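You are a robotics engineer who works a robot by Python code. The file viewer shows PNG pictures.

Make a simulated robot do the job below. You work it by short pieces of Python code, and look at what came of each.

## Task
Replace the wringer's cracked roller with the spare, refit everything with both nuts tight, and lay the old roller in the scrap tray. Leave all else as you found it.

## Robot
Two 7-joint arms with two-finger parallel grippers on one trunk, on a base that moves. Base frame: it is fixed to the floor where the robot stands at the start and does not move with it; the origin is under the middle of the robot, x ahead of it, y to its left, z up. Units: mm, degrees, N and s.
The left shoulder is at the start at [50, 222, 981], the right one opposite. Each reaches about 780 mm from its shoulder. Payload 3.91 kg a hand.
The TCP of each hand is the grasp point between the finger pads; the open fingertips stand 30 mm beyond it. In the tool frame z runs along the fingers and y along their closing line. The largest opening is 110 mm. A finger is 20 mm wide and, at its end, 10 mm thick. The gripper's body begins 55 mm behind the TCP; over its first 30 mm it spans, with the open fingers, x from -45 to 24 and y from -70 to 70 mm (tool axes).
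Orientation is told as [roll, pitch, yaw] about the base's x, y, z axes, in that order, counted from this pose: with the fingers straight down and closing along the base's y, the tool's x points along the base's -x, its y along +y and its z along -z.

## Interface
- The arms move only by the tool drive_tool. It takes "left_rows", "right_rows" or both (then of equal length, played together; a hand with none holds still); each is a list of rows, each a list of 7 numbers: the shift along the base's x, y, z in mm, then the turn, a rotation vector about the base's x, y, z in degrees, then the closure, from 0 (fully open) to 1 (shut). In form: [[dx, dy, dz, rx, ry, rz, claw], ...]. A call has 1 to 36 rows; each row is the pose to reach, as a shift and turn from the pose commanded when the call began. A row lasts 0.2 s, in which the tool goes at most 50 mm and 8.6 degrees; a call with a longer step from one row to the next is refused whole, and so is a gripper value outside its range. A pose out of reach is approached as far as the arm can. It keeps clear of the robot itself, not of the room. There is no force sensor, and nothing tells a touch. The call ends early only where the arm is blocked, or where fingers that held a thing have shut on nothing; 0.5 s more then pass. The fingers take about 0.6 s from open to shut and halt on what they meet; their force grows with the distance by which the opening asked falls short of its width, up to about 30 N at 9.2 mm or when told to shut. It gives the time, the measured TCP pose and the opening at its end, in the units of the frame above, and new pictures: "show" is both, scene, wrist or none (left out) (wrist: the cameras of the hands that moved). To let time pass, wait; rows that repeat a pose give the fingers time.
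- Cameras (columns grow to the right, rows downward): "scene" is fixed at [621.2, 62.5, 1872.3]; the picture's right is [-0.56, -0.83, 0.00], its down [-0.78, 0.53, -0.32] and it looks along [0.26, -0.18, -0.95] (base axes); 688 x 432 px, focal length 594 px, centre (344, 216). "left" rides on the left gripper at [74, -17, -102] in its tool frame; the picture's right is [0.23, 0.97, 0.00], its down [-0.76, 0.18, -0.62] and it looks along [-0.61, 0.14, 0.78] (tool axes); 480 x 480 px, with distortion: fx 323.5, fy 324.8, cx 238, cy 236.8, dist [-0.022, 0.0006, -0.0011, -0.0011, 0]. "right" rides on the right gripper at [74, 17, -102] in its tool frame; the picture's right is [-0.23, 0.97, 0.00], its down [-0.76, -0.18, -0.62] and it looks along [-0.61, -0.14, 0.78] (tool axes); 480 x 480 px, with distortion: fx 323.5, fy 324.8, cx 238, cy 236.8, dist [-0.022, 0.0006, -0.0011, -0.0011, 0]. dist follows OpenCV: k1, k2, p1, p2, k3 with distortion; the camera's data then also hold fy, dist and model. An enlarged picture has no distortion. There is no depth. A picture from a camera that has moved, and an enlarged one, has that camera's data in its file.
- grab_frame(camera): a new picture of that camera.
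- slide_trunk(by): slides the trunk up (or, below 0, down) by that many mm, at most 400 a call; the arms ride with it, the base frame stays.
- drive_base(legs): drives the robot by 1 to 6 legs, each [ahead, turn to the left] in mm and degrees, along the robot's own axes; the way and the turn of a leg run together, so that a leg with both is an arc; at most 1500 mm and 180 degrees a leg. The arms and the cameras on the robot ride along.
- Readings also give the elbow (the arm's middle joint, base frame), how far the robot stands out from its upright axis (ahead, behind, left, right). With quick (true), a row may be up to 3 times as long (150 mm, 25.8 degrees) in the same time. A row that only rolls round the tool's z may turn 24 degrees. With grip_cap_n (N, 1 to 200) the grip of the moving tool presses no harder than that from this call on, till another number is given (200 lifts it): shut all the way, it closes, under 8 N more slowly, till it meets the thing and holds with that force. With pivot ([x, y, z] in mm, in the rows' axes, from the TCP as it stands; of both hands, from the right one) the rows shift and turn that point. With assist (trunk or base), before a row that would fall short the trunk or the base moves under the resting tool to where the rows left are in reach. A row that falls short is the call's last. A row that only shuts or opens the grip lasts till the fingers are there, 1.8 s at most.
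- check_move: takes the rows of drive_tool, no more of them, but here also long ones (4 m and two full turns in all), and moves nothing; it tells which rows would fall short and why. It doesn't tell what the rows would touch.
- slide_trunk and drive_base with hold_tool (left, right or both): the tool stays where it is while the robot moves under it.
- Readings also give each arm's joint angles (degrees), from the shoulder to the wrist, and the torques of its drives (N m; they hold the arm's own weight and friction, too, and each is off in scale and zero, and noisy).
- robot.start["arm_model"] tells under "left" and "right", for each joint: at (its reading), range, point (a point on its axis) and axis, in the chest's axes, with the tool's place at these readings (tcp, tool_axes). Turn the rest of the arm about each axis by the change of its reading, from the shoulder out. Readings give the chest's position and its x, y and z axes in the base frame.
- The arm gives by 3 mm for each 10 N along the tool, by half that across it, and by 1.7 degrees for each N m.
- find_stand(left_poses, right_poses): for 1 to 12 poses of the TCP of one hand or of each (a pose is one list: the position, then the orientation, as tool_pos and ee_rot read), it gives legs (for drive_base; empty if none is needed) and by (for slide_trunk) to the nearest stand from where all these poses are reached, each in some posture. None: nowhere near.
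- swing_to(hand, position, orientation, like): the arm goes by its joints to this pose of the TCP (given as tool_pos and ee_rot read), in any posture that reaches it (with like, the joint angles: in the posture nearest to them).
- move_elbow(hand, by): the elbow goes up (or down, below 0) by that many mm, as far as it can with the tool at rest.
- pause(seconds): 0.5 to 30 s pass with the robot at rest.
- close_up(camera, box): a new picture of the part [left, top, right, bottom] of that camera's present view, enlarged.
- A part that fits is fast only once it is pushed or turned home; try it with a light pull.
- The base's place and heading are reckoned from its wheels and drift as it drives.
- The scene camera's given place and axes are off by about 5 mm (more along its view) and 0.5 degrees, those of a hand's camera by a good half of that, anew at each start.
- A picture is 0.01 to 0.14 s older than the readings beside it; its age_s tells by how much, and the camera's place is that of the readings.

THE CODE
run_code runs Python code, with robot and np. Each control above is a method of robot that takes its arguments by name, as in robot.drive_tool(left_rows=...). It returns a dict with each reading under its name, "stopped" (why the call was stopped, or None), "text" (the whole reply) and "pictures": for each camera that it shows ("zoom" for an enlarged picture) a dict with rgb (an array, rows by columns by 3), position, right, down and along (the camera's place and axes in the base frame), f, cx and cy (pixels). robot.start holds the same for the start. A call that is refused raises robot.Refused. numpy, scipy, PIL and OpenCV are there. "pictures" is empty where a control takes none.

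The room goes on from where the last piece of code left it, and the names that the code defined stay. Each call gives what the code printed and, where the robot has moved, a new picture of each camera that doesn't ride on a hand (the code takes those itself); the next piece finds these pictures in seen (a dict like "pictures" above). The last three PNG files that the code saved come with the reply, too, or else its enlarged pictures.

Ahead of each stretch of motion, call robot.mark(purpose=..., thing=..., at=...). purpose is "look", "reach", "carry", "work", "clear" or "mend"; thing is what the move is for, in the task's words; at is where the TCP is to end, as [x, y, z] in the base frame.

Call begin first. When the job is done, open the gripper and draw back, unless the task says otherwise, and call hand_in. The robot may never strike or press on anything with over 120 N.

Request:
begin()

```text
The code runs in /workdir/runs/start0.
t: 0.0
left_tool_pos: [461.6, 184.5, 1103.0]
left_ee_rot: [0.0, 0.0, 0.0]
left_width: 110.1
left_joint angles: [131.6, 27.0, -98.7, 64.1, -60.1, 115.2, -139.0]
left_joint torques: [15.03, -1.48, 2.93, -3.31, 0.0, -0.06, 0.02]
left_elbow: [257.0, 338.6, 1162.8]
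right_tool_pos: [344.7, -210.4, 1122.5]
right_ee_rot: [0.1, 0.1, -0.1]
right_width: 110.0
right_joint angles: [147.4, 41.8, -103.1, 89.9, -46.1, 115.2, -126.7]
right_joint torques: [7.15, -2.95, 3.91, -3.67, 0.06, -0.05, -0.08]
right_elbow: [177.4, -407.1, 1174.8]
trunk travel left (down, up): [-223.0, 259.0]
robot x, y, heading: [-1.1, 0.5, 0.2]
stands out: [510.0, 293.0, 407.0, 475.0]
chest position: [-0.3, -0.0, 980.5]
chest axes: [[1.0, 0.0, 0.0], [0.0, 1.0, 0.0], [0.0, 0.0, 1.0]]
at 0 s; pictures: scene
```

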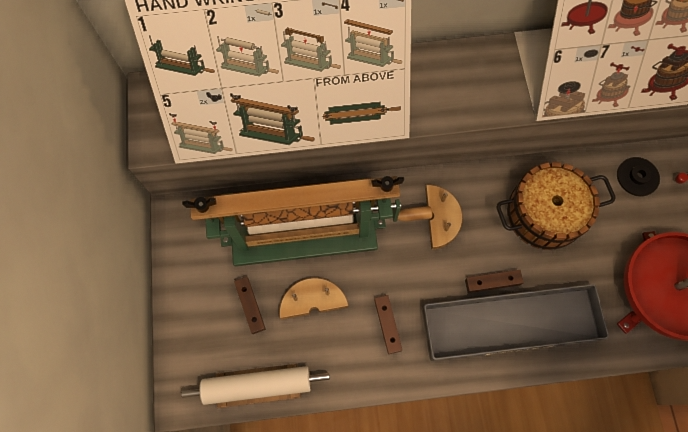

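```python
from PIL import Image
import json
print(robot.start.keys())
for k,v in robot.start.items():
    if k not in('pictures','text'): print(k, v)
p=robot.start['pictures']['scene']
print({k:v for k,v in p.items() if k!='rgb'})
def save(pic,name):
    Image.fromarray(pic['rgb']).save(name)
r=robot.close_up(camera='scene',box=[120,0,420,170]); save(r['pictures']['zoom'],'a.png')
print(r['text'])
r=robot.close_up(camera='scene',box=[170,150,470,290]); save(r['pictures']['zoom'],'b.png')
r=robot.close_up(camera='scene',box=[160,260,440,430]); save(r['pictures']['zoom'],'c.png')
```

```text
dict_keys(['stopped', 'text', 't', 'left_tool_pos', 'left_ee_rot', 'left_width', 'left_joint angles', 'left_joint torques', 'left_elbow', 'right_tool_pos', 'right_ee_rot', 'right_width', 'right_joint angles', 'right_joint torques', 'right_elbow', 'trunk travel left (down, up)', 'robot x, y, heading', 'stands out', 'chest position', 'chest axes', 'pictures', 'arm_model'])
stopped None
t 0.0
left_tool_pos [461.6, 184.5, 1103.0]
left_ee_rot [0.0, 0.0, 0.0]
left_width 110.1
left_joint angles [131.6, 27.0, -98.7, 64.1, -60.1, 115.2, -139.0]
left_joint torques [15.03, -1.48, 2.93, -3.31, 0.0, -0.06, 0.02]
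left_elbow [257.0, 338.6, 1162.8]
right_tool_pos [344.7, -210.4, 1122.5]
right_ee_rot [0.1, 0.1, -0.1]
right_width 110.0
right_joint angles [147.4, 41.8, -103.1, 89.9, -46.1, 115.2, -126.7]
right_joint torques [7.15, -2.95, 3.91, -3.67, 0.06, -0.05, -0.08]
right_elbow [177.4, -407.1, 1174.8]
trunk travel left (down, up) [-223.0, 259.0]
robot x, y, heading [-1.1, 0.5, 0.2]
stands out [510.0, 293.0, 407.0, 475.0]
chest position [-0.3, -0.0, 980.5]
chest axes [[1.0, 0.0, 0.0], [0.0, 1.0, 0.0], [0.0, 0.0, 1.0]]
arm_model {'left': {'at': [131.57, 27.04, -98.66, 64.05, -60.15, 115.16, -139.03], 'range': [[-66.0, 170.0], [-23.0, 147.0], [-147.0, 147.0], [2.0, 144.0], [-164.0, 164.0], [-115.0, 115.0], [-172.0, 172.0]], 'point': [[50.0, 157.8, 0.0], [50.0, 222.2, 0.0], [109.5, 262.8, 52.8], [257.0, 339.9, 179.6], [328.2, 301.2, 227.8], [462.1, 185.1, 311.1], [462.1, 185.1, 256.1]], 'axis': [[0.0, -1.0, 0.0], [-0.6635, 0.0, 0.7481], [-0.6663, -0.4547, -0.591], [0.6047, 0.1341, -0.785], [-0.6838, 0.5928, -0.4254], [0.6552, 0.7555, -0.0003], [0.0, 0.0004, 1.0]], 'slides': [False, False, False, False, False, False, False], 'tcp': [462.1, 185.0, 121.1], 'tool_axes': [[-1.0, -0.0007, 0.0], [-0.0007, 1.0, -0.0004], [0.0, -0.0004, -1.0]]}, 'right': {'at': [147.4, 41.8, -103.1, 89.95, -46.09, 115.16, -126.71], 'range': [[-66.0, 170.0], [-23.0, 147.0], [-147.0, 147.0], [2.0, 144.0], [-164.0, 164.0], [-115.0, 115.0], [-172.0, 172.0]], 'point': [[50.0, -157.8, 0.0], [50.0, -222.2, 0.0], [85.9, -281.7, 56.1], [180.4, -406.1, 195.4], [238.2, -352.6, 247.1], [344.2, -210.5, 330.4], [344.2, -210.5, 275.4]], 'axis': [[0.0, -1.0, 0.0], [0.8424, 0.0, -0.5388], [0.4017, -0.6665, 0.628], [-0.7391, 0.169, 0.6521], [0.5411, 0.7255, 0.4253], [-0.8016, 0.5978, 0.0001], [0.0, 0.0002, -1.0]], 'slides': [False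, False, False, False, False, False, False], 'tcp': [344.2, -210.5, 140.4], 'tool_axes': [[-1.0, 0.0, 0.0], [0.0, 1.0, 0.0002], [0.0, 0.0002, -1.0]]}}
{'position': array([ 621.2,   62.5, 1872.3]), 'right': array([-0.5635, -0.8261,  0.    ]), 'down': array([-0.7834,  0.5344, -0.3173]), 'along': array([ 0.2621, -0.1788, -0.9483]), 'f': 593.5, 'cx': 344.0, 'cy': 216.0, 'age_s': 0.064}
2.29 times; it has an f, cx and cy of its own
at 0 s; pictures: a.png, b.png, c.png
```

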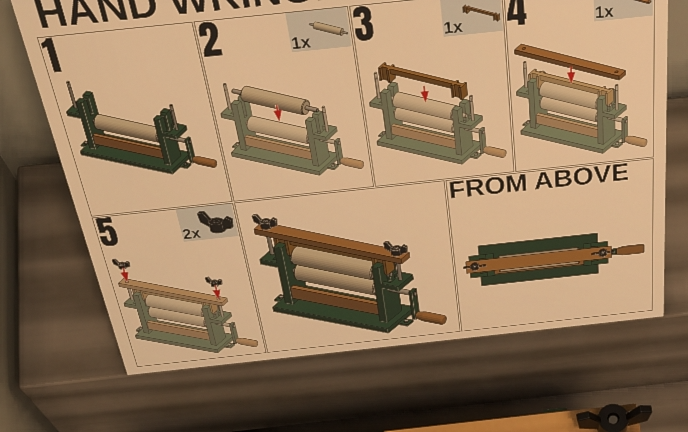

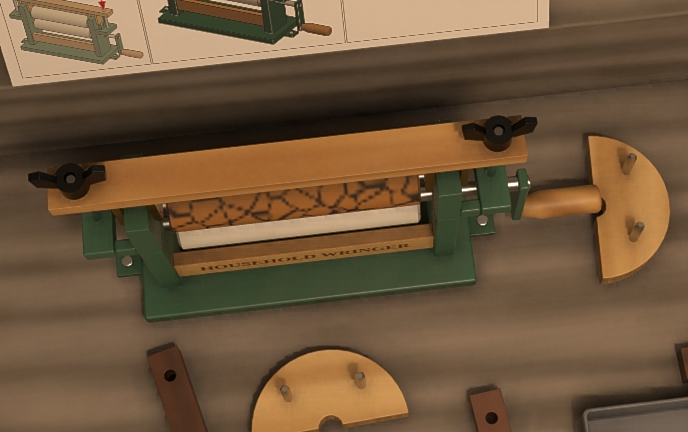

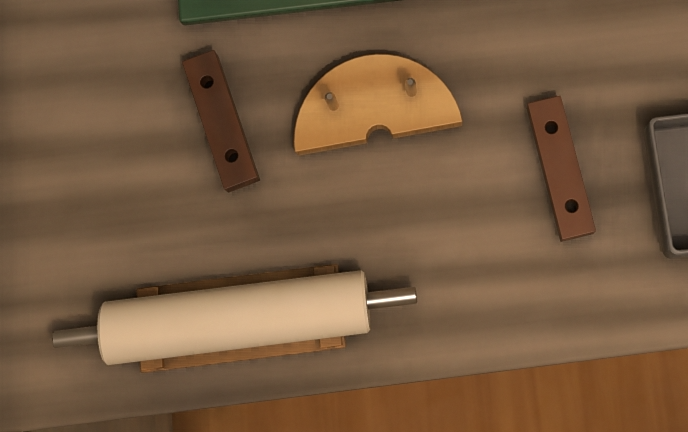

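```python
def zoom(cam,box,name=None):
    r=robot.close_up(camera=cam,box=box); p=r['pictures']['zoom']
    if name: save(p,name)
    return p
zoom('scene',[205,0,335,85],'a.png')
zoom('scene',[280,0,410,85],'b.png')
zoom('scene',[215,80,335,155],'c.png')
```

```text
at 0 s; pictures: a.png, b.png, c.png
```

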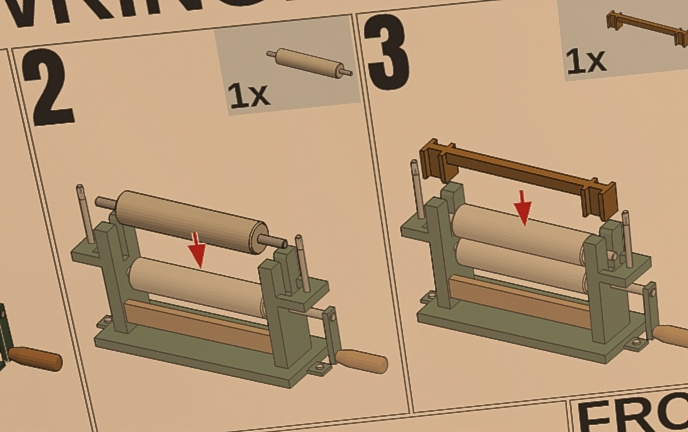

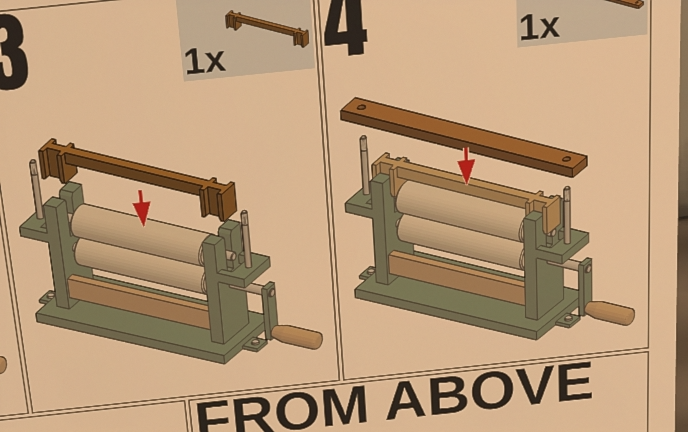

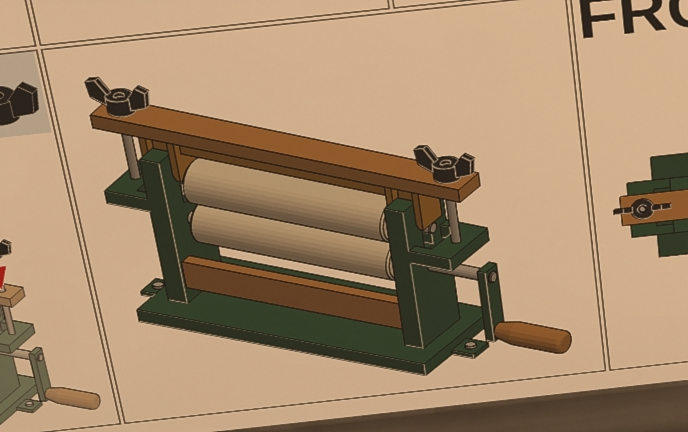

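```python
L0=robot.grab_frame(camera='left')['pictures']['left']; save(L0,'a.png')
R0=robot.grab_frame(camera='right')['pictures']['right']; save(R0,'b.png')
print({k:v for k,v in L0.items() if k!='rgb'})
print({k:v for k,v in R0.items() if k!='rgb'})
```

```text
{'position': array([ 388.3,  167. , 1204.2]), 'right': array([-2.288e-01,  9.735e-01, -6.000e-04]), 'down': array([0.7619, 0.1795, 0.6224]), 'along': array([ 0.6059,  0.142 , -0.7827]), 'f': 323.5, 'cx': 238.0, 'cy': 236.8, 'fy': 324.8, 'dist': array([-0.022 ,  0.0006, -0.0011, -0.0011,  0.    ]), 'model': 'radial', 'age_s': 0.035}
{'position': array([ 270. , -193.2, 1224.1]), 'right': array([2.275e-01, 9.737e-01, 7.000e-04]), 'down': array([ 0.7611, -0.1782,  0.6236]), 'along': array([ 0.6074, -0.1414, -0.7818]), 'f': 323.5, 'cx': 238.0, 'cy': 236.8, 'fy': 324.8, 'dist': array([-0.022 ,  0.0006, -0.0011, -0.0011,  0.    ]), 'model': 'radial', 'age_s': 0.048}
at 0 s; pictures: a.png, b.png
```

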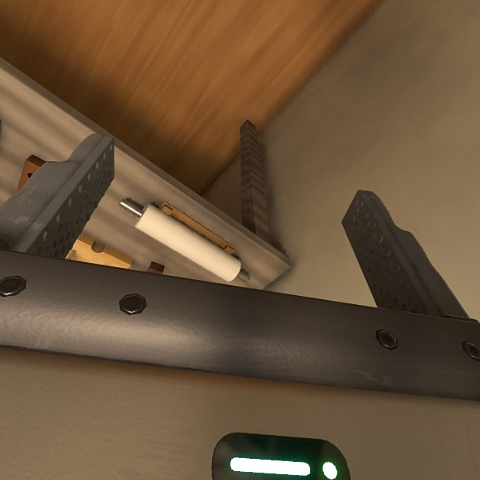

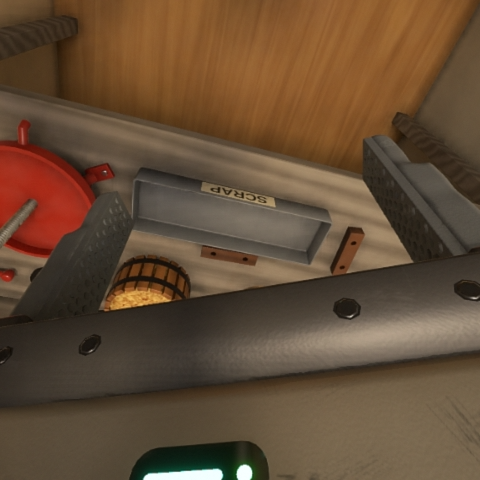

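```python
import cv2
from scipy.spatial.transform import Rotation as Rot
def ray(p,u,v):
    fy=p.get('fy',p['f'])
    if 'dist' in p and p['dist'] is not None:
        K=np.array([[p['f'],0,p['cx']],[0,fy,p['cy']],[0,0,1.]])
        x,y=cv2.undistortPoints(np.array([[[u,v]]],float),K,np.array(p['dist'],float))[0,0]
    else:
        x=(u-p['cx'])/p['f']; y=(v-p['cy'])/fy
    d=np.array(p['along'])+x*np.array(p['right'])+y*np.array(p['down'])
    return np.array(p['position'],float), d/np.linalg.norm(d)
def proj(p,X):
    X=np.array(X,float)-np.array(p['position'])
    z=X@np.array(p['along']); x=X@np.array(p['right'])/z; y=X@np.array(p['down'])/z
    if 'dist' in p and p['dist'] is not None:
        k1,k2,p1,p2,k3=p['dist']; r2=x*x+y*y; s=1+k1*r2+k2*r2*r2
        x,y=x*s+2*p1*x*y+p2*(r2+2*x*x), y*s+p1*(r2+2*y*y)+2*p2*x*y
    return np.stack([p['f']*x+p['cx'], p.get('fy',p['f'])*y+p['cy']],-1)
def onz(p,u,v,z):
    o,d=ray(p,u,v); return o+d*(z-o[2])/d[2]
def tri(*obs):
    A=np.zeros((3,3));b=np.zeros(3); rs=[ray(*o) for o in obs]
    for o,d in rs:
        M=np.eye(3)-np.outer(d,d);A+=M;b+=M@o
    X=np.linalg.solve(A,b)
    return X,[float(np.linalg.norm(np.cross(X-o,d))) for o,d in rs]
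np.set_printoptions(precision=1,suppress=True)
S0=robot.start['pictures']['scene']
zl=zoom('left',[100,160,280,310],'a.png')
zr=zoom('right',[190,160,380,300],'b.png')
zs=zoom('scene',[360,250,620,380],'c.png')
print({k:v for k,v in zl.items() if k!='rgb'}, zl['rgb'].shape)
print({k:v for k,v in zs.items() if k!='rgb'}, zs['rgb'].shape)
```

```text
{'position': array([ 388.3,  167. , 1204.2]), 'right': array([-0.2,  1. , -0. ]), 'down': array([0.8, 0.2, 0.6]), 'along': array([ 0.6,  0.1, -0.8]), 'f': 859.4, 'cx': 368.1, 'cy': 244.4, 'age_s': 0.035} (480, 480, 3)
{'position': array([ 621.2,   62.5, 1872.3]), 'right': array([-0.6, -0.8,  0. ]), 'down': array([-0.8,  0.5, -0.3]), 'along': array([ 0.3, -0.2, -0.9]), 'f': 1570.4, 'cx': -42.3, 'cy': -46.0, 'age_s': 0.064} (432, 688, 3)
at 0 s; pictures: a.png, b.png, c.png
```

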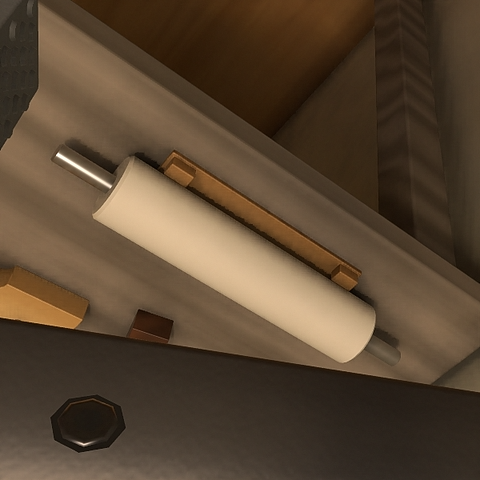

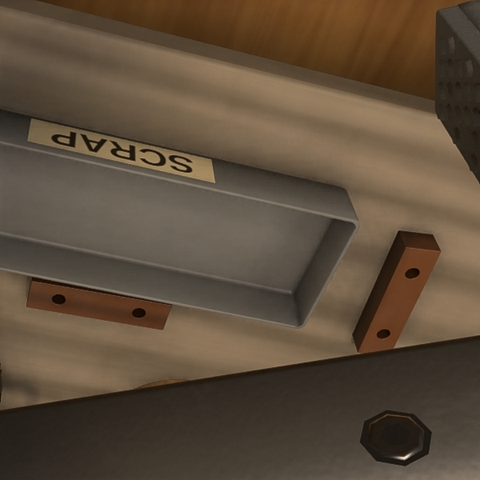

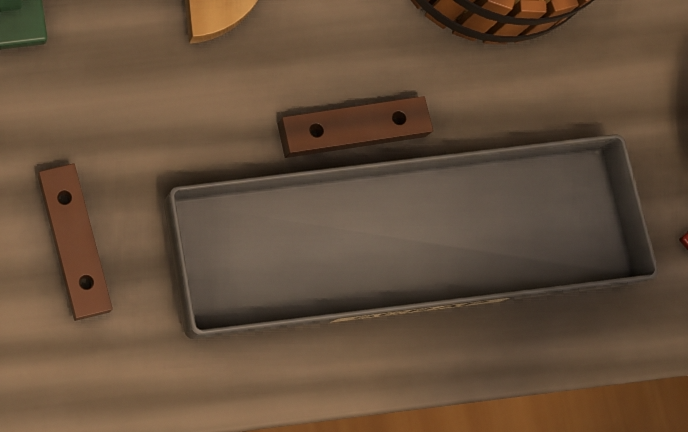

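```python
print('block hole near',tri((zs,86,282),(zr,412,273)))
print('block hole far',tri((zs,64.5,197.5),(zr,383.5,334)))
print('block2 hole',tri((zs,316,130.5),(zr,139,313)))
print('block2 hole',tri((zs,399,118.5),(zr,59,299.5)))
print('tray corner',tri((zs,193,333),(zr,357,223)))
print('tray corner',tri((zs,172,189),(zr,302,326)))
zs2=zoom('scene',[160,260,440,430])
print('axle end R',tri((zs2,416,295),(zl,57,154)))
print('axle end L',tri((zs2,53,338),(zl,398,358)))
zoom('scene',[170,175,260,255],'a.png')
zoom('scene',[340,160,440,245],'b.png')
zoom('scene',[130,10,250,165],'c.png')
```

```text
block hole near (array([676.1, -79. , 782.5]), [3.4453186412330536, 3.445318641233059])
block hole far (array([ 731.7, -100.5,  783. ]), [3.300913178475937, 3.3009131784759336])
block2 hole (array([ 671.2, -275.5,  779.8]), [3.0254806730698784, 3.0254806730698447])
block2 hole (array([ 645.1, -329.7,  779.3]), [2.945008767491877, 2.9450087674920717])
tray corner (array([ 608.3, -116.9,  799.9]), [2.375186027411986, 2.3751860274119387])
tray corner (array([ 693.2, -161.5,  799.6]), [3.9955324935426484, 3.9955324935426755])
axle end R (array([690.3,  50.3, 782. ]), [2.782224385709707, 2.782224385709698])
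axle end L (array([811.2, 283.7, 780. ]), [4.066950586670898, 4.066950586670907])
at 0 s; pictures: a.png, b.png, c.png
```

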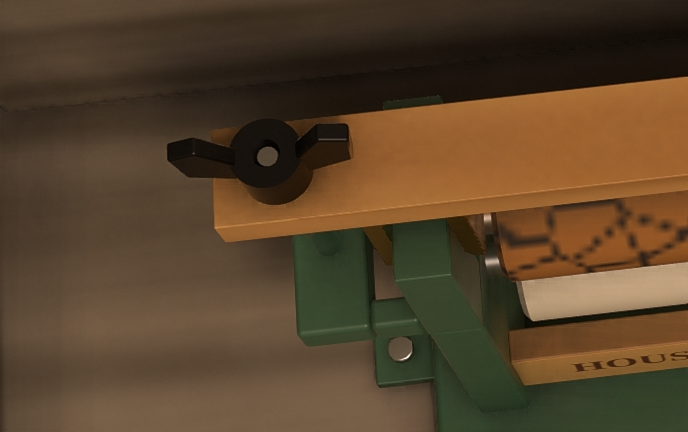

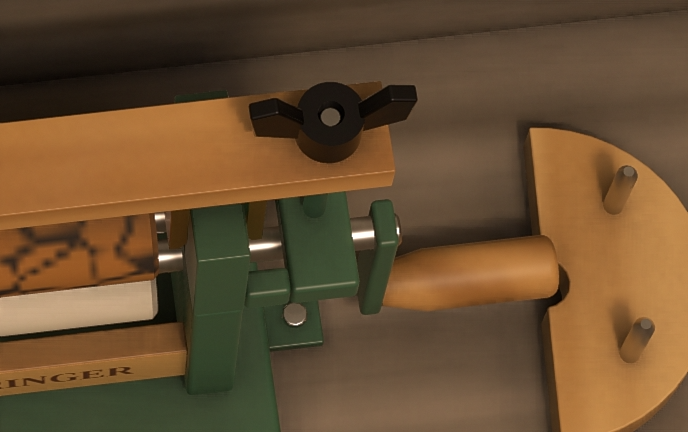

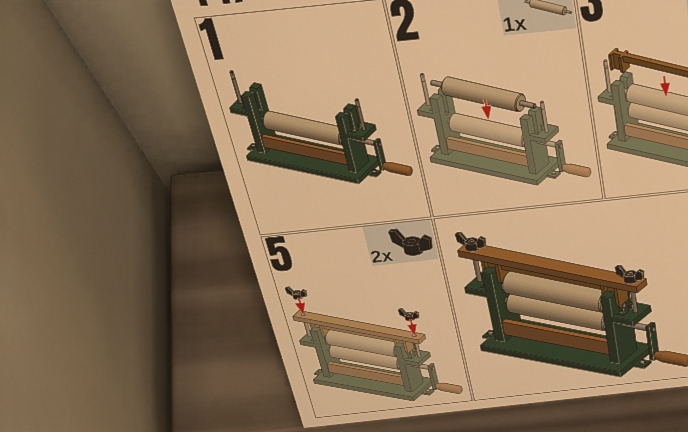

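```python
ZT=757
zb=zoom('scene',[170,150,470,290])
pts={'front edge a':(S0,232,424),'front edge b':(S0,652,371),'back edge a':(S0,151,193),'back edge b':(S0,500,158),'left edge':(S0,154,425),
'base FL':(zb,146,321),'base FR':(zb,476,285),'bolt L':(zb,127,261),'bolt R':(zb,482,221)}
P={k:onz(*v,ZT) for k,v in pts.items()}
for k,v in P.items(): print(k,v)
d=P['front edge a']-P['front edge b']; print(np.degrees(np.arctan2(d[0],d[1])))
d=P['base FL']-P['base FR']; print(np.degrees(np.arctan2(d[0],d[1])),np.linalg.norm(d))
d=P['bolt L']-P['bolt R']; print(np.degrees(np.arctan2(d[0],d[1])),np.linalg.norm(d))
zA=zoom('scene',[170,175,260,255]); zB=zoom('scene',[340,160,440,245])
for z in (900,920,940,960,980,1000):
    a=onz(zA,267,156,z); b=onz(zB,330.5,116.5,z)
    bl=onz(zA,400,348,ZT+8); br=onz(zB,294.5,314,ZT+8)
    print(z,a,b,(a+b)/2,(bl+br)/2,np.linalg.norm(a-b))
```

```text
front edge a [720.  235.5 757. ]
front edge b [ 367.1 -443.6  757. ]
back edge a [1188.   144.9  757. ]
back edge b [ 852.9 -482.4  757. ]
left edge [796.5 350.6 757. ]
base FL [965.7  84.9 757. ]
base FR [ 834.9 -162.3  757. ]
bolt L [1019.9   71.3  757. ]
bolt R [ 878.5 -199.6  757. ]
27.458461448914388
27.872188847955396 279.69762262999296
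27.56151150686573 305.53869741395573
900 [1048.7   72.5  900. ] [ 897.7 -218.5  900. ] [973.2 -73.  900. ] [947.3 -63.6 765. ] 327.8664545098833
920 [1039.9   72.3  920. ] [ 892.  -212.7  920. ] [965.9 -70.2 920. ] [947.3 -63.6 765. ] 321.1223126913111
940 [1031.1   72.1  940. ] [ 886.3 -206.9  940. ] [958.7 -67.4 940. ] [947.3 -63.6 765. ] 314.37817087273913
960 [1022.3   71.9  960. ] [ 880.6 -201.1  960. ] [951.5 -64.6 960. ] [947.3 -63.6 765. ] 307.634029054167
980 [1013.5   71.7  980. ] [ 874.9 -195.4  980. ] [944.2 -61.8 980. ] [947.3 -63.6 765. ] 300.8898872355948
1000 [1004.7   71.5 1000. ] [ 869.2 -189.6 1000. ] [ 937.  -59. 1000.] [947.3 -63.6 765. ] 294.14574541702274
at 0 s; pictures: 017_zoom.png, 018_zoom.png, 019_zoom.png
```

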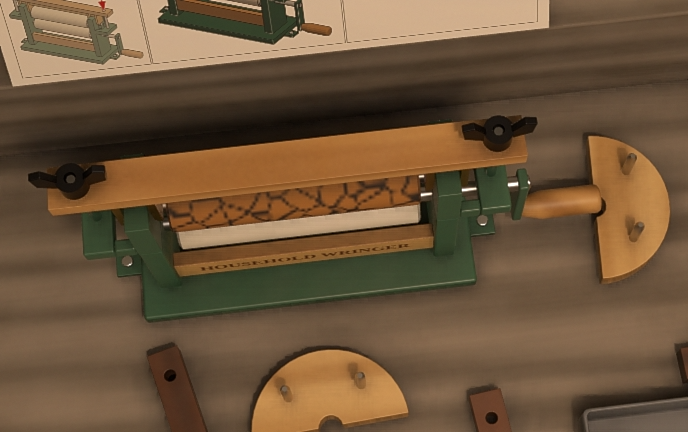

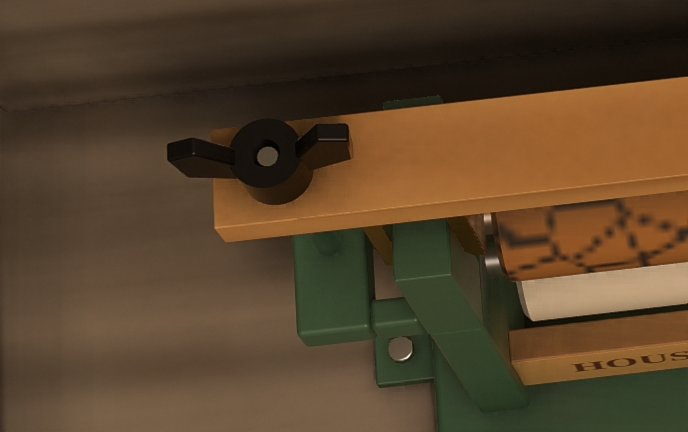

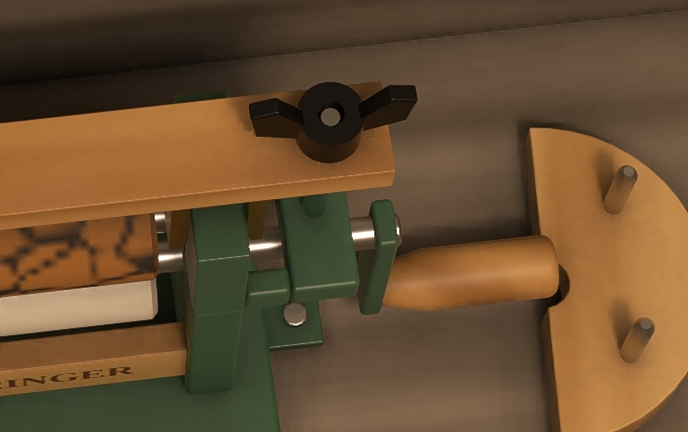

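```python
TH=np.radians(-27.6); OB=np.array([947.3,-63.6,0.])
def Rz(t): return np.array([[np.cos(t),-np.sin(t),0],[np.sin(t),np.cos(t),0],[0,0,1.]])
def b2w(v): return np.array(v,float)@Rz(TH).T+OB
def w2b(v): return (np.array(v,float)-OB)@Rz(TH)
def topview(p,z,ar=(-450,350),br=(-800,400),s=1.0,grid=100,name='a.png',f=None):
    f=f or b2w
    A=np.arange(ar[1],ar[0],-1/s); B=np.arange(br[1],br[0],-1/s)
    BB,AA=np.meshgrid(B,A)
    X=f(np.stack([AA,BB,np.full_like(AA,z)],-1))
    uv=proj(p,X).astype(np.float32)
    im=cv2.remap(p['rgb'],uv[...,0],uv[...,1],cv2.INTER_CUBIC)
    ov=im.copy()
    for a in range(int(np.ceil(ar[0]/grid))*grid,int(ar[1])+1,grid):
        y=int(round((ar[1]-a)*s)); cv2.line(ov,(0,y),(im.shape[1],y),(0,255,255),1); cv2.putText(im,str(a),(2,y-2),0,0.4,(255,255,255),1);cv2.putText(ov,str(a),(2,y-2),0,0.4,(255,255,255),1)
    for b in range(int(np.ceil(br[0]/grid))*grid,int(br[1])+1,grid):
        x=int(round((br[1]-b)*s)); cv2.line(ov,(x,0),(x,im.shape[0]),(0,255,255),1); cv2.putText(im,str(b),(x+2,12),0,0.4,(255,255,255),1);cv2.putText(ov,str(b),(x+2,12),0,0.4,(255,255,255),1)
    im=cv2.addWeighted(im,0.7,ov,0.3,0)
    Image.fromarray(im).save(name)
topview(S0,757)
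print('robot',w2b([0,0,0]))
# shelf height
for z in (800,830,860,890): print(z,w2b(onz(S0,128,170,z)),w2b(onz(S0,128,75,z)),w2b(onz(S0,176,163,z)),w2b(onz(S0,409,137,z)))
print(w2b(onz(S0,151,193,757)))
print('leg',w2b(onz(L0,247,122,0)),w2b(onz(R0,397,118,0)),w2b(onz(R0,76,27,0)))
print('wall',w2b(onz(L0,380,2,0)),w2b(onz(L0,280,110,0)),w2b(onz(R0,478,10,0)))
zoom('scene',[0,0,300,250],'b.png')
zoom('scene',[400,0,688,200],'c.png')
```

```text
robot [-869.  -382.5    0. ]
800 [152.4 327.3 800. ] [366.7 326.9 800. ] [156.4 233.7 800. ] [ 158.8 -229.3  800. ]
830 [138.4 317.1 830. ] [346.7 316.7 830. ] [142.3 226.  830. ] [ 144.6 -224.   830. ]
860 [124.4 306.8 860. ] [326.7 306.4 860. ] [128.2 218.4 860. ] [ 130.4 -218.7  860. ]
890 [110.5 296.6 890. ] [306.8 296.2 890. ] [114.1 210.8 890. ] [ 116.3 -213.4  890. ]
[116.7 296.3 757. ]
leg [-310.2  241.3    0. ] [-296.9  255.     0. ] [-297.7 -903.3    0. ]
wall [-849.9  303.9    0. ] [-421.4  303.     0. ] [-666.3  323.8    0. ]
at 0 s; pictures: a.png, b.png, c.png
```

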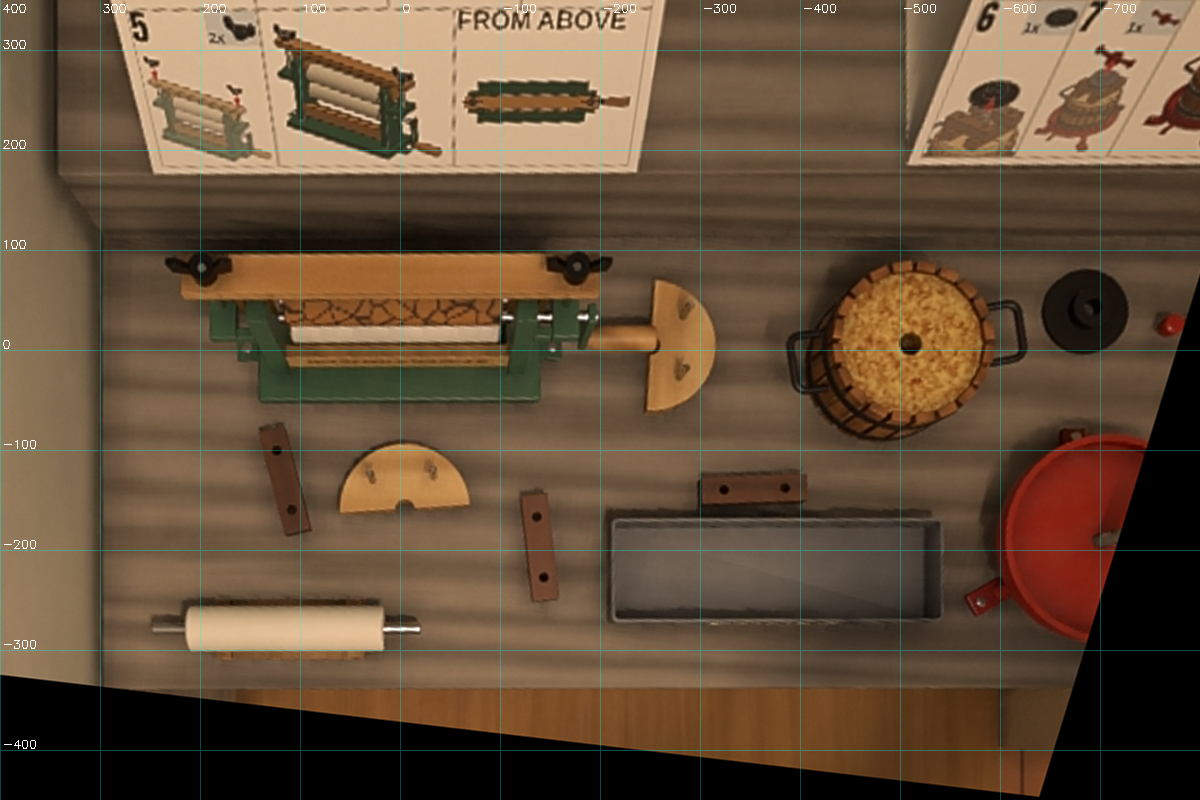

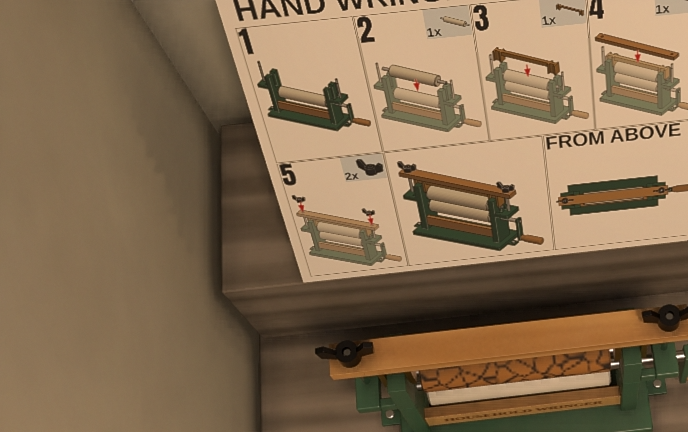

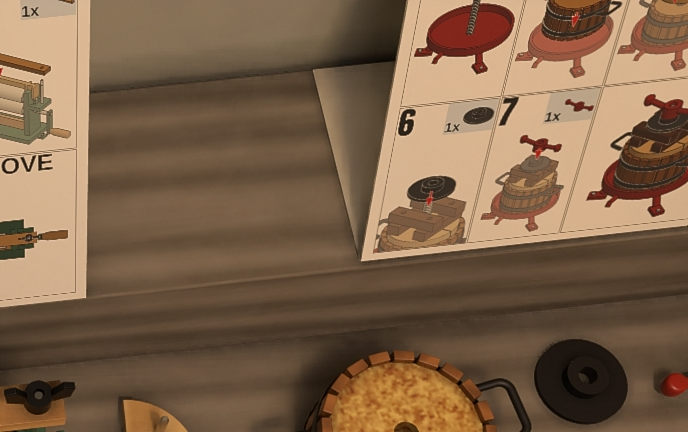

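```python
AM=robot.start['arm_model']
def fk(hand,q):
    m=AM[hand]; R=np.eye(3); t=np.zeros(3); pts=[];axs=[]
    for i in range(7):
        p=R@np.array(m['point'][i])+t; a=R@np.array(m['axis'][i]); a/=np.linalg.norm(a); pts.append(p);axs.append(a)
        Ri=Rot.from_rotvec(a*np.radians(q[i]-m['at'][i])).as_matrix()
        R=Ri@R; t=Ri@(t-p)+p
    return R@np.array(m['tcp'])+t, R@np.array(m['tool_axes']).T, np.array(pts), np.array(axs)
for h in('left','right'):
    P_=np.array(AM[h]['point']); print(np.linalg.norm(P_[3]-P_[1]),np.linalg.norm(P_[5]-P_[3]))
    q=list(AM[h]['at']); q[3]=2; pts=fk(h,q)[2]; print('max',np.linalg.norm(pts[5]-pts[1]))
def pose(a,b,z,yaw=0): return list(map(float,b2w([a,b,z])))+[0,0,-27.6+yaw]
r=robot.find_stand(left_poses=[pose(0,152,985),pose(0,0,900),pose(0,0,1030),pose(-278,115,795),pose(-220,-365,800),pose(-94,-240,785)],right_poses=[pose(0,-152,985),pose(0,-152,1030)])
print(r['text'])
r=robot.check_move(left_rows=[[50,100,-300,0,0,0,0],[50,100,-300,0,0,90,0],[50,100,-300,0,0,170,0]])
print(r)
```

```text
298.2590317157219 288.6542914976322
max 586.1573217916368
298.3362700041683 288.6430321348499
max 586.2266788425353
legs: None
by: None
{'stopped': None, 'text': 'every row is in reach', 'every row is in reach': '', 'pictures': {}}
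at 0 s; pictures: scene
```

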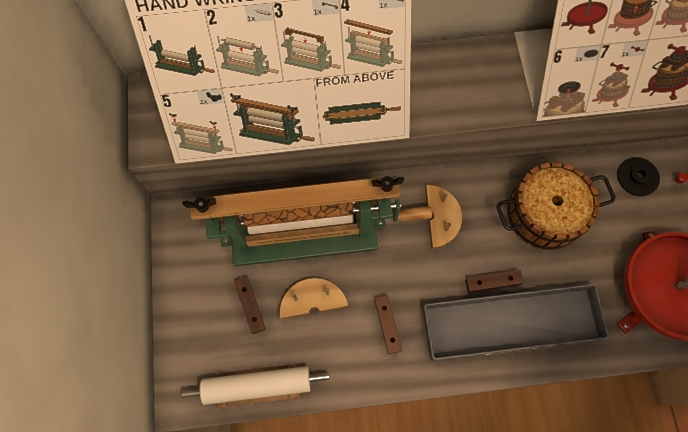

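```python
def legs_end(legs,x=-1.1,y=0.5,h=0.2):
    h=np.radians(h)
    for d,t in legs:
        t=np.radians(t)
        if abs(t)<1e-6: x+=d*np.cos(h); y+=d*np.sin(h)
        else:
            x+=d/t*(np.sin(h+t)-np.sin(h)); y+=-d/t*(np.cos(h+t)-np.cos(h)); h+=t
    return w2b([x,y,0])[:2], round(np.degrees(h)+27.6,1)
def fs(name,**k):
    r=robot.find_stand(**k)
    print(name,r['legs'],r['by'],legs_end(r['legs']) if r['legs'] is not None else None)
fs('L nutL',left_poses=[pose(0,152,985)])
fs('L mid',left_poses=[pose(0,0,900),pose(0,0,1030)])
fs('R nutR',right_poses=[pose(0,-152,985)])
fs('R mid',right_poses=[pose(0,0,900),pose(0,0,1030)])
fs('R nutL',right_poses=[pose(0,152,985)])
fs('both nuts',left_poses=[pose(0,152,985)],right_poses=[pose(0,-152,985)])
fs('both nuts+mid',left_poses=[pose(0,152,985),pose(0,0,900),pose(0,0,1030)],right_poses=[pose(0,-152,985)])
fs('both nuts+mid+spare',left_poses=[pose(0,152,985),pose(0,0,900),pose(0,0,1030),pose(-278,115,795)],right_poses=[pose(0,-152,985)])
fs('both nuts+mid+tray',left_poses=[pose(0,152,985),pose(0,0,900),pose(0,0,1030),pose(-220,-365,800)],right_poses=[pose(0,-152,985)])
fs('both nuts+Rmid+Rtray',left_poses=[pose(0,152,985),pose(0,0,900),pose(-278,115,795)],right_poses=[pose(0,-152,985),pose(0,0,900),pose(-220,-365,800)])
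```

```text
L nutL [[450.0, 0.0], [0.0, -30.0]] 0.0 (array([-472.1, -172.7]), np.float64(-2.2))
L mid [[0.0, -11.3], [382.4, 0.0], [0.0, -18.7]] 100.0 (array([-503.5, -274. ]), np.float64(-2.2))
R nutR [[0.0, 11.3], [382.4, 0.0], [0.0, -11.3]] 100.0 (array([-573.4, -141.4]), np.float64(27.8))
R mid [[0.0, 18.4], [474.3, 0.0], [0.0, -3.4]] 0.0 (array([-541.9,  -40.3]), np.float64(42.8))
R nutL [[0.0, 11.3], [382.4, 0.0], [0.0, 48.7]] 0.0 (array([-573.4, -141.4]), np.float64(87.8))
both nuts [[0.0, 9.5], [456.2, 0.0], [0.0, -39.5]] 100.0 (array([-507.3, -106.1]), np.float64(-2.2))
both nuts+mid [[0.0, 9.5], [456.2, 0.0], [0.0, -39.5]] 100.0 (array([-507.3, -106.1]), np.float64(-2.2))
both nuts+mid+spare [[0.0, 18.4], [474.3, 0.0], [0.0, -48.4]] 200.0 (array([-541.9,  -40.3]), np.float64(-2.2))
both nuts+mid+tray [[450.0, 0.0], [0.0, -30.0]] 0.0 (array([-472.1, -172.7]), np.float64(-2.2))
both nuts+Rmid+Rtray None None None
at 0 s; pictures: scene
```

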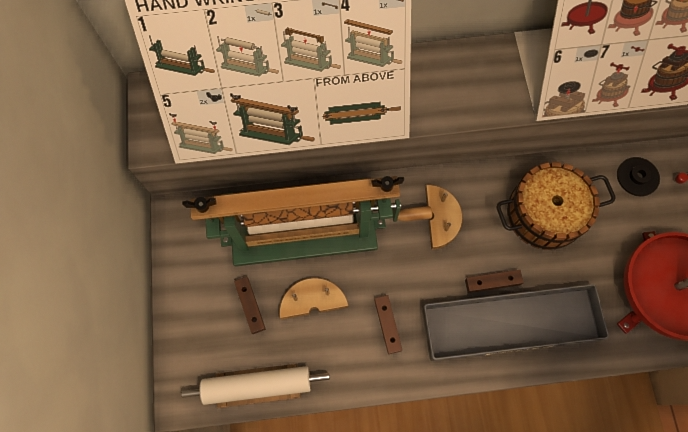

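```python
for a in (50,100,150,200,300):
    fs('a=%d'%a,left_poses=[pose(a,-100,1100)],right_poses=[pose(a,-500,1100)])
st=robot.start
for z in (900,700,500):
  for x in (300,250,220,200,180,160,140,120,100):
    d=np.array([x,0,z])-np.array(st['left_tool_pos'])
    d0=np.array([350,100,z])-np.array(st['left_tool_pos'])
    r=robot.check_move(left_rows=[list(d0)+[0,0,0,0],list(d)+[0,0,0,0]])
    if 'every row' not in r['text']:
        print(z,x,r['text']); break
```

```text
a=50 [[0.0, -11.3], [382.4, 0.0], [0.0, -18.7]] 100.0 (array([-503.5, -274. ]), np.float64(-2.2))
a=100 None None None
a=150 None None None
a=200 None None None
a=300 None None None
900 200 left hand would fall short: row 2 (row 2: the arm would meet the robot's body; short by 7.0 mm and 0.0 degrees; the last pose is in reach with the trunk moved by 100.0 mm; with assist the robot looks for a place from which the rows are in reach)
700 180 left hand would fall short: row 2 (row 2: the arm would meet the robot's body; short by 24.0 mm and 0.0 degrees; the last pose is in reach with the trunk moved by -50.0 mm; with assist the robot looks for a place from which the rows are in reach)
500 250 left hand would fall short: row 2 (row 2: the arm would meet the robot's body; short by 12.0 mm and 0.0 degrees; the last pose is in reach with the trunk moved by -100.0 mm; with assist the robot looks for a place from which the rows are in reach)
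at 0 s; pictures: scene
```

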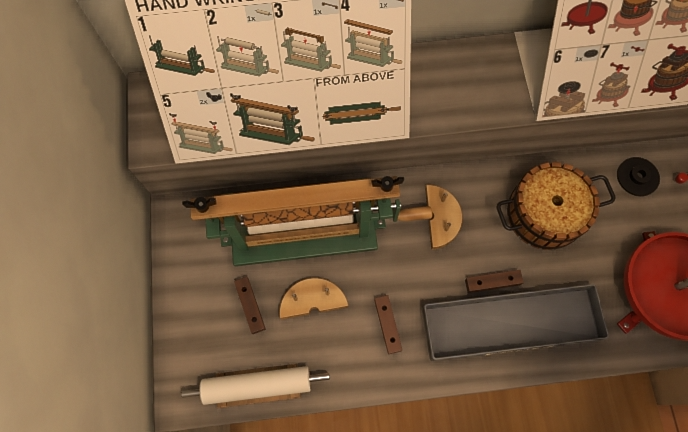

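```python
def emu(hand,stand,dz,poses):
    a0,b0,h0=stand; rows=[]
    for a,b,z,yaw in poses:
        v=Rz(np.radians(-h0))@np.array([a-a0,b-b0,z-dz])
        rows.append(list(map(float,v-np.array(st[hand+'_tool_pos'])))+[0,0,yaw-h0,0])
    return robot.check_move(**{hand+'_rows':rows})['text']
for stand,dz in (((-520,-180,3),220),((-505,-175,12),220)):
    print(stand,dz)
    print(' L nut',emu('left',stand,dz,[(0,152,1050,0),(0,152,985,0),(0,152,985,170),(0,152,985,0),(0,152,985,-170)]))
    print(' R nut',emu('right',stand,dz,[(0,-152,1050,0),(0,-152,985,0),(0,-152,985,-170),(0,-152,985,0),(0,-152,985,170)]))
    print(' L bar',emu('left',stand,dz,[(0,0,1050,0),(0,0,900,0),(0,0,1030,0),(-94,-240,1030,0),(-94,-240,788,0)]))
    print(' L bear',emu('left',stand,dz,[(0,0,1030,0),(-300,-180,900,0),(-300,-180,800,0)]))
    print(' L tray',emu('left',stand,dz,[(0,0,1030,0),(-220,-360,900,0),(-220,-360,795,0),(-220,-360,900,0),(-278,115,900,0),(-278,115,795,0),(-278,115,870,0),(-100,0,1020,0)]))
    print(' R mid',emu('right',stand,dz,[(0,0,1050,0),(0,0,900,0),(0,0,1030,0),(-220,-360,900,0),(-220,-360,795,0)]))
```

```text
(-520, -180, 3) 220
 L nut left hand would fall short: row 5 (row 5: joint 7 at its end (1 is at the shoulder); short by 1.0 mm and 152.0 degrees; another posture of the arm reaches the last pose; with assist the robot looks for a place from which the rows are in reach)
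 R nut right hand would fall short: row 5 (row 5: joint 7 at its end (1 is at the shoulder); short by 0.0 mm and 117.0 degrees; another posture of the arm reaches the last pose; with assist the robot looks for a place from which the rows are in reach)
 L bar every row is in reach
 L bear left hand would fall short: row 3 (row 3: the arm would meet the robot's body; short by 6.0 mm and 0.0 degrees; no clear posture reaches the last pose from here; it does with the base -100.0 mm ahead and 0.0 to the left; it does with the tool turned by [-15.0, 1.0, 0.0] degrees about the base axes; with assist the robot looks for a place from which the rows are in reach)
 L tray left hand would fall short: row 3, 4 (row 3: the arm would meet the robot's body; short by 41.0 mm and 0.0 degrees; another posture of the arm reaches the last pose; with assist the robot looks for a place from which the rows are in reach)
 R mid right hand would fall short: row 1, 2, 3 (row 1: the arm would meet the other arm; short by 87.0 mm and 0.0 degrees; another posture of the arm reaches the last pose; with assist the robot looks for a place from which the rows are in reach)
(-505, -175, 12) 220
 L nut left hand would fall short: row 5 (row 5: joint 7 at its end (1 is at the shoulder); short by 0.0 mm and 155.0 degrees; another posture of the arm reaches the last pose; with assist the robot looks for a place from which the rows are in reach)
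 R nut right hand would fall short: row 5 (row 5: joint 7 at its end (1 is at the shoulder); short by 0.0 mm and 107.0 degrees; another posture of the arm reaches the last pose; with assist the robot looks for a place from which the rows are in reach)
 L bar every row is in reach
 L bear left hand would fall short: row 2, 3 (row 2: the arm would meet the robot's body; short by 6.0 mm and 0.0 degrees; no clear posture reaches the last pose from here; it does with the base -100.0 mm ahead and 0.0 to the left; with assist the robot looks for a place from which the rows are in reach)
 L tray left hand would fall short: row 2, 3, 4 (row 2: joint 2 at its end (1 is at the shoulder); short by 52.0 mm and 0.0 degrees; another posture of the arm reaches the last pose; with assist the robot looks for a place from which the rows are in reach)
 R mid every row is in reach
at 0 s; pictures: scene
```

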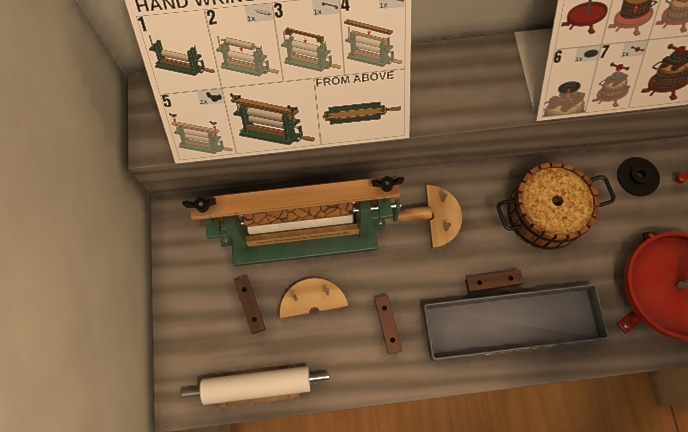

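```python
fs('far behind',left_poses=[pose(-1800,-400,1000,180)])
fs('far behind',left_poses=[pose(-2100,-400,1000,180)])
fs('R deep',right_poses=[pose(150,-350,1100,-90)])
fs('R deep',right_poses=[pose(220,-350,1100,-90)])
fs('R deep',right_poses=[pose(300,-350,1100,-90)])
fs('R deep',right_poses=[pose(400,-350,1100,-90)])
fs('all',left_poses=[pose(0,152,985,90),pose(0,0,900,90),pose(-278,115,795,90)],right_poses=[pose(0,-152,985,-90),pose(0,0,900,-90),pose(-220,-365,800,-90)])
fs('allL',left_poses=[pose(0,152,985,90),pose(0,0,900,90),pose(-278,115,795,90),pose(-220,-355,800,90)],right_poses=[pose(0,-152,985,-90)])
fs('allR',left_poses=[pose(0,152,985,90)],right_poses=[pose(0,-152,985,-90),pose(0,0,900,-90),pose(-278,115,795,-90),pose(-220,-355,800,-90)])
for stand,dz in (((-500,-190,18),220),((-540,-210,0),160),((-520,-230,0),160)):
    print(stand,dz)
    print(' L nut',emu('left',stand,dz,[(0,152,1050,90),(0,152,985,90),(0,152,985,270)]))
    print(' R nut',emu('right',stand,dz,[(0,-152,1050,0),(0,-152,985,0),(0,-152,985,-170)]))
    print(' L bar',emu('left',stand,dz,[(0,0,1050,90),(0,0,900,90),(0,0,1030,90),(-94,-240,1030,90),(-94,-240,788,90)]))
    print(' L bear',emu('left',stand,dz,[(0,0,1030,90),(-300,-180,900,90),(-300,-180,800,90)]))
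    print(' L tray',emu('left',stand,dz,[(0,0,1030,90),(-220,-355,900,90),(-220,-355,795,90)]))
    print(' L spare',emu('left',stand,dz,[(0,0,1030,90),(-278,115,900,90),(-278,115,795,90),(-278,115,870,90),(-100,0,1020,90)]))
    print(' R mid',emu('right',stand,dz,[(0,0,950,-90),(0,0,900,-90),(-220,-360,900,-90),(-220,-360,795,-90)]))
    print(' R spare',emu('right',stand,dz,[(-100,-100,900,-90),(-278,115,870,-90),(-278,115,795,-90)]))
```

```text
far behind [[0.0, -11.3], [-382.4, 0.0], [0.0, 26.3]] 200.0 (array([-1236.8,  -491.2]), np.float64(42.8))
far behind None None None
R deep [[0.0, -26.6], [335.4, 0.0], [0.0, 86.6]] 100.0 (array([-534.8, -375.6]), np.float64(87.8))
R deep None None None
R deep None None None
R deep None None None
all None None None
allL None None None
allR [[0.0, 18.4], [474.3, 0.0], [0.0, -33.4]] 100.0 (array([-541.9,  -40.3]), np.float64(12.8))
(-500, -190, 18) 220
 L nut every row is in reach
 R nut every row is in reach
 L bar left hand would fall short: row 5 (row 5: the arm would meet the robot's body; short by 11.0 mm and 0.0 degrees; the last pose is in reach with the trunk moved by -50.0 mm; with assist the robot looks for a place from which the rows are in reach)
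 L bear left hand would fall short: row 3 (row 3: the arm would meet the robot's body; short by 83.0 mm and 0.0 degrees; no clear posture reaches the last pose from here; it does with the base -100.0 mm ahead and 0.0 to the left; with assist the robot looks for a place from which the rows are in reach)
 L tray left hand would fall short: row 2, 3 (row 2: joint 2 at its end (1 is at the shoulder); short by 69.0 mm and 0.0 degrees; no clear posture reaches the last pose from here; it does with the tool turned by [-29.0, 9.0, 0.0] degrees about the base axes; with assist the robot looks for a place from which the rows are in reach)
 L spare every row is in reach
 R mid right hand would fall short: row 3 (row 3: joint 4 at its end (1 is at the shoulder); short by 34.0 mm and 0.0 degrees; another posture of the arm reaches the last pose; with assist the robot looks for a place from which the rows are in reach)
 R spare right hand would fall short: row 2, 3 (row 2: joint 2 at its end (1 is at the shoulder); short by 20.0 mm and 0.0 degrees; no clear posture reaches the last pose from here; it does with the tool turned by [13.0, 7.0, 0.0] degrees about the base axes; with assist the robot looks for a place from which the rows are in reach)
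(-540, -210, 0) 160
 L nut every row is in reach
 R nut every row is in reach
 L bar every row is in reach
 L bear every row is in reach
 L tray every row is in reach
 L spare every row is in reach
 R mid right hand would fall short: row 1, 2, 3 (row 1: the arm would meet the other arm; short by 174.0 mm and 27.0 degrees; another posture of the arm reaches the last pose; with assist the robot looks for a place from which the rows are in reach)
 R spare right hand would fall short: row 2, 3 (row 2: joint 2 at its end (1 is at the shoulder); short by 169.0 mm and 0.0 degrees; no clear posture reaches the last pose from here; with assist the robot looks for a place from which the rows are in reach)
(-520, -230, 0) 160
 L nut every row is in reach
 R nut every row is in reach
 L bar every row is in reach
 L bear left hand would fall short: row 3 (row 3: the arm would meet the robot's body; short by 21.0 mm and 0.0 degrees; the last pose is in reach with the trunk moved by -50.0 mm; with assist the robot looks for a place from which the rows are in reach)
 L tray every row is in reach
 L spare every row is in reach
 R mid right hand would fall short: row 1, 2, 3 (row 1: the arm would meet the other arm; short by 201.0 mm and 31.0 degrees; another posture of the arm reaches the last pose; with assist the robot looks for a place from which the rows are in reach)
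 R spare right hand would fall short: row 2, 3 (row 2: joint 2 at its end (1 is at the shoulder); short by 191.0 mm and 0.0 degrees; no clear posture reaches the last pose from here; with assist the robot looks for a place from which the rows are in reach)
at 0 s; pictures: scene
```

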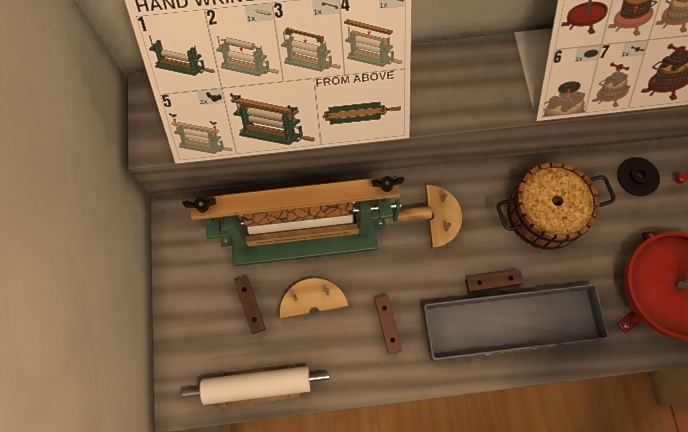

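```python
for stand,dz in (((-545,-210,2),160),((-545,-210,2),200)):
    print(stand,dz)
    print(' L nut',emu('left',stand,dz,[(0,152,1050,90),(0,152,985,90),(0,152,985,270)]))
    print(' R nut',emu('right',stand,dz,[(0,-152,1050,0),(0,-152,985,0),(0,-152,985,-170)]))
    print(' L bar',emu('left',stand,dz,[(0,0,1050,90),(0,0,900,90),(0,0,1030,90),(-94,-240,1030,90),(-94,-240,788,90)]))
    print(' L bear',emu('left',stand,dz,[(0,0,1030,90),(-300,-180,900,90),(-300,-180,800,90)]))
    print(' L tray',emu('left',stand,dz,[(0,0,1030,90),(-220,-355,900,90),(-220,-355,795,90)]))
    print(' L spare',emu('left',stand,dz,[(0,0,1030,90),(-278,115,900,90),(-278,115,795,90),(-278,115,870,90),(-100,0,1020,90)]))
from scipy.optimize import least_squares
def res(x):
    e,h=legs_end([[x[0],x[1]],[x[0],-25.8-x[1]]]); return e-np.array([-545,-210])
x=least_squares(res,[180,10]).x; legs=[[float(x[0]),float(x[1])],[float(x[0]),float(-25.8-x[1])]]; print(legs,legs_end(legs))
for f in np.linspace(0,1,6):
    e,h=legs_end([legs[0],[legs[1][0]*f,legs[1][1]*f]]); h=np.radians(h)
    print(e,np.degrees(h),e[1]+257*np.sin(h)+339*np.cos(h)+68,e[1]+510*np.sin(h)+290*np.cos(h))
```

```text
(-545, -210, 2) 160
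 L nut every row is in reach
 R nut every row is in reach
 L bar every row is in reach
 L bear every row is in reach
 L tray every row is in reach
 L spare every row is in reach
(-545, -210, 2) 200
 L nut every row is in reach
 R nut every row is in reach
 L bar every row is in reach
 L bear every row is in reach
 L tray every row is in reach
 L spare every row is in reach
[[187.23128034767822, 13.103161319793632], [187.23128034767822, -38.90316131979363]] (array([-545., -210.]), np.float64(2.0))
[-715.9 -277.2] 40.9 215.33723022841914 275.9498361096918
[-686.1 -254.6] 33.1 237.69447045350785 266.81004947575695
[-653.4 -236.4] 25.3 247.9474213538834 243.76891585746495
[-618.6 -222.7] 17.6 246.15729508601956 207.95053472402768
[-582.2 -213.8] 9.8 231.9571708475844 158.73518711089963
[-545. -210.] 2.0 205.762661012111 97.62208315390802
at 0 s; pictures: scene
```

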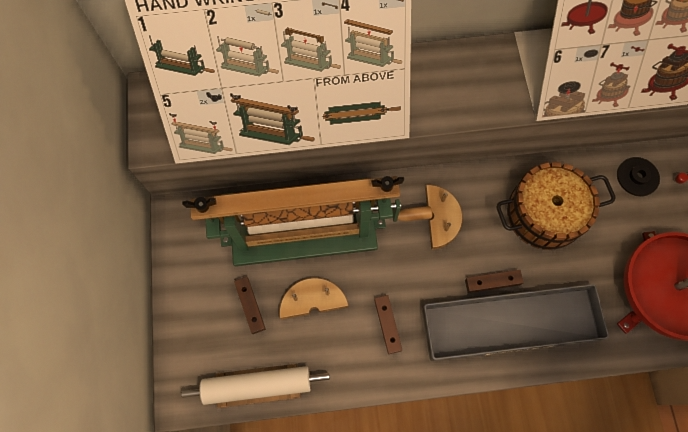

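```python
def res(x):
    e,h=legs_end([[235,x[1]],[x[0],-25.8-x[1]]]); return e-np.array([-545,-214])
x=least_squares(res,[140,7]).x; legs=[[235.,float(x[1])],[float(x[0]),float(-25.8-x[1])]]; print(legs,legs_end(legs))
for f in np.linspace(0,1,6):
    e,h=legs_end([legs[0],[legs[1][0]*f,legs[1][1]*f]]); h=np.radians(h)
    print(e,np.degrees(h),e[1]+257*np.sin(h)+339*np.cos(h)+68,e[1]+510*np.sin(h)+290*np.cos(h))
robot.mark(purpose='reach',thing="the wringer's nuts",at=[float(v) for v in b2w([0,152,990])])
r=robot.drive_base(legs=legs); print(r['text'])
last=r
def grab(cam,name=None):
    p=robot.grab_frame(camera=cam)['pictures'][cam]
    if name: save(p,name)
    return p
L1=grab('left','a.png'); R1=grab('right','b.png')
```

```text
[[235.0, 8.553690214588071], [135.67301780783853, -34.35369021458807]] (array([-545., -214.]), np.float64(2.0))
[-671.2 -257.9] 36.4 235.46568425422265 278.16086649451927
[-648.5 -243.2] 29.500000000000004 246.43874286248072 260.37447446760285
[-624.1 -231.3] 22.600000000000005 248.47560785621107 232.46502385060535
[-598.5 -222.3] 15.7 241.54823278969843 194.83825004669447
[-572.  -216.6] 8.9 226.1102362280442 148.84193053910954
[-545. -214.] 2.0 201.76266101201642 93.62208315381343
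t: 3.5
left_tool_pos: [865.9, -36.6, 1102.2]
left_ee_rot: [0.0, 0.1, -25.8]
left_width: 110.1
left_joint angles: [131.5, 27.0, -98.6, 64.0, -60.2, 115.2, -139.0]
left_joint torques: [15.65, -1.16, 3.08, -3.07, 0.01, -0.18, 0.0]
left_elbow: [750.4, 190.4, 1161.1]
right_tool_pos: [588.9, -342.1, 1122.2]
right_ee_rot: [0.0, 0.0, -25.7]
right_width: 110.0
right_joint angles: [147.3, 41.8, -103.0, 90.0, -46.1, 115.1, -126.7]
right_joint torques: [7.04, -3.39, 3.87, -3.6, 0.02, -0.07, -0.04]
right_elbow: [357.8, -448.9, 1174.9]
trunk travel left (down, up): [-223.0, 259.0]
robot x, y, heading: [368.4, -2.7, -25.9]
stands out: [510.0, 293.0, 407.0, 474.0]
chest position: [370.3, -2.7, 980.7]
chest axes: [[0.901, -0.4339, 0.0002], [0.4339, 0.901, -0.0001], [-0.0001, 0.0002, 1.0]]
at 3 s; pictures: scene, a.png, b.png
```

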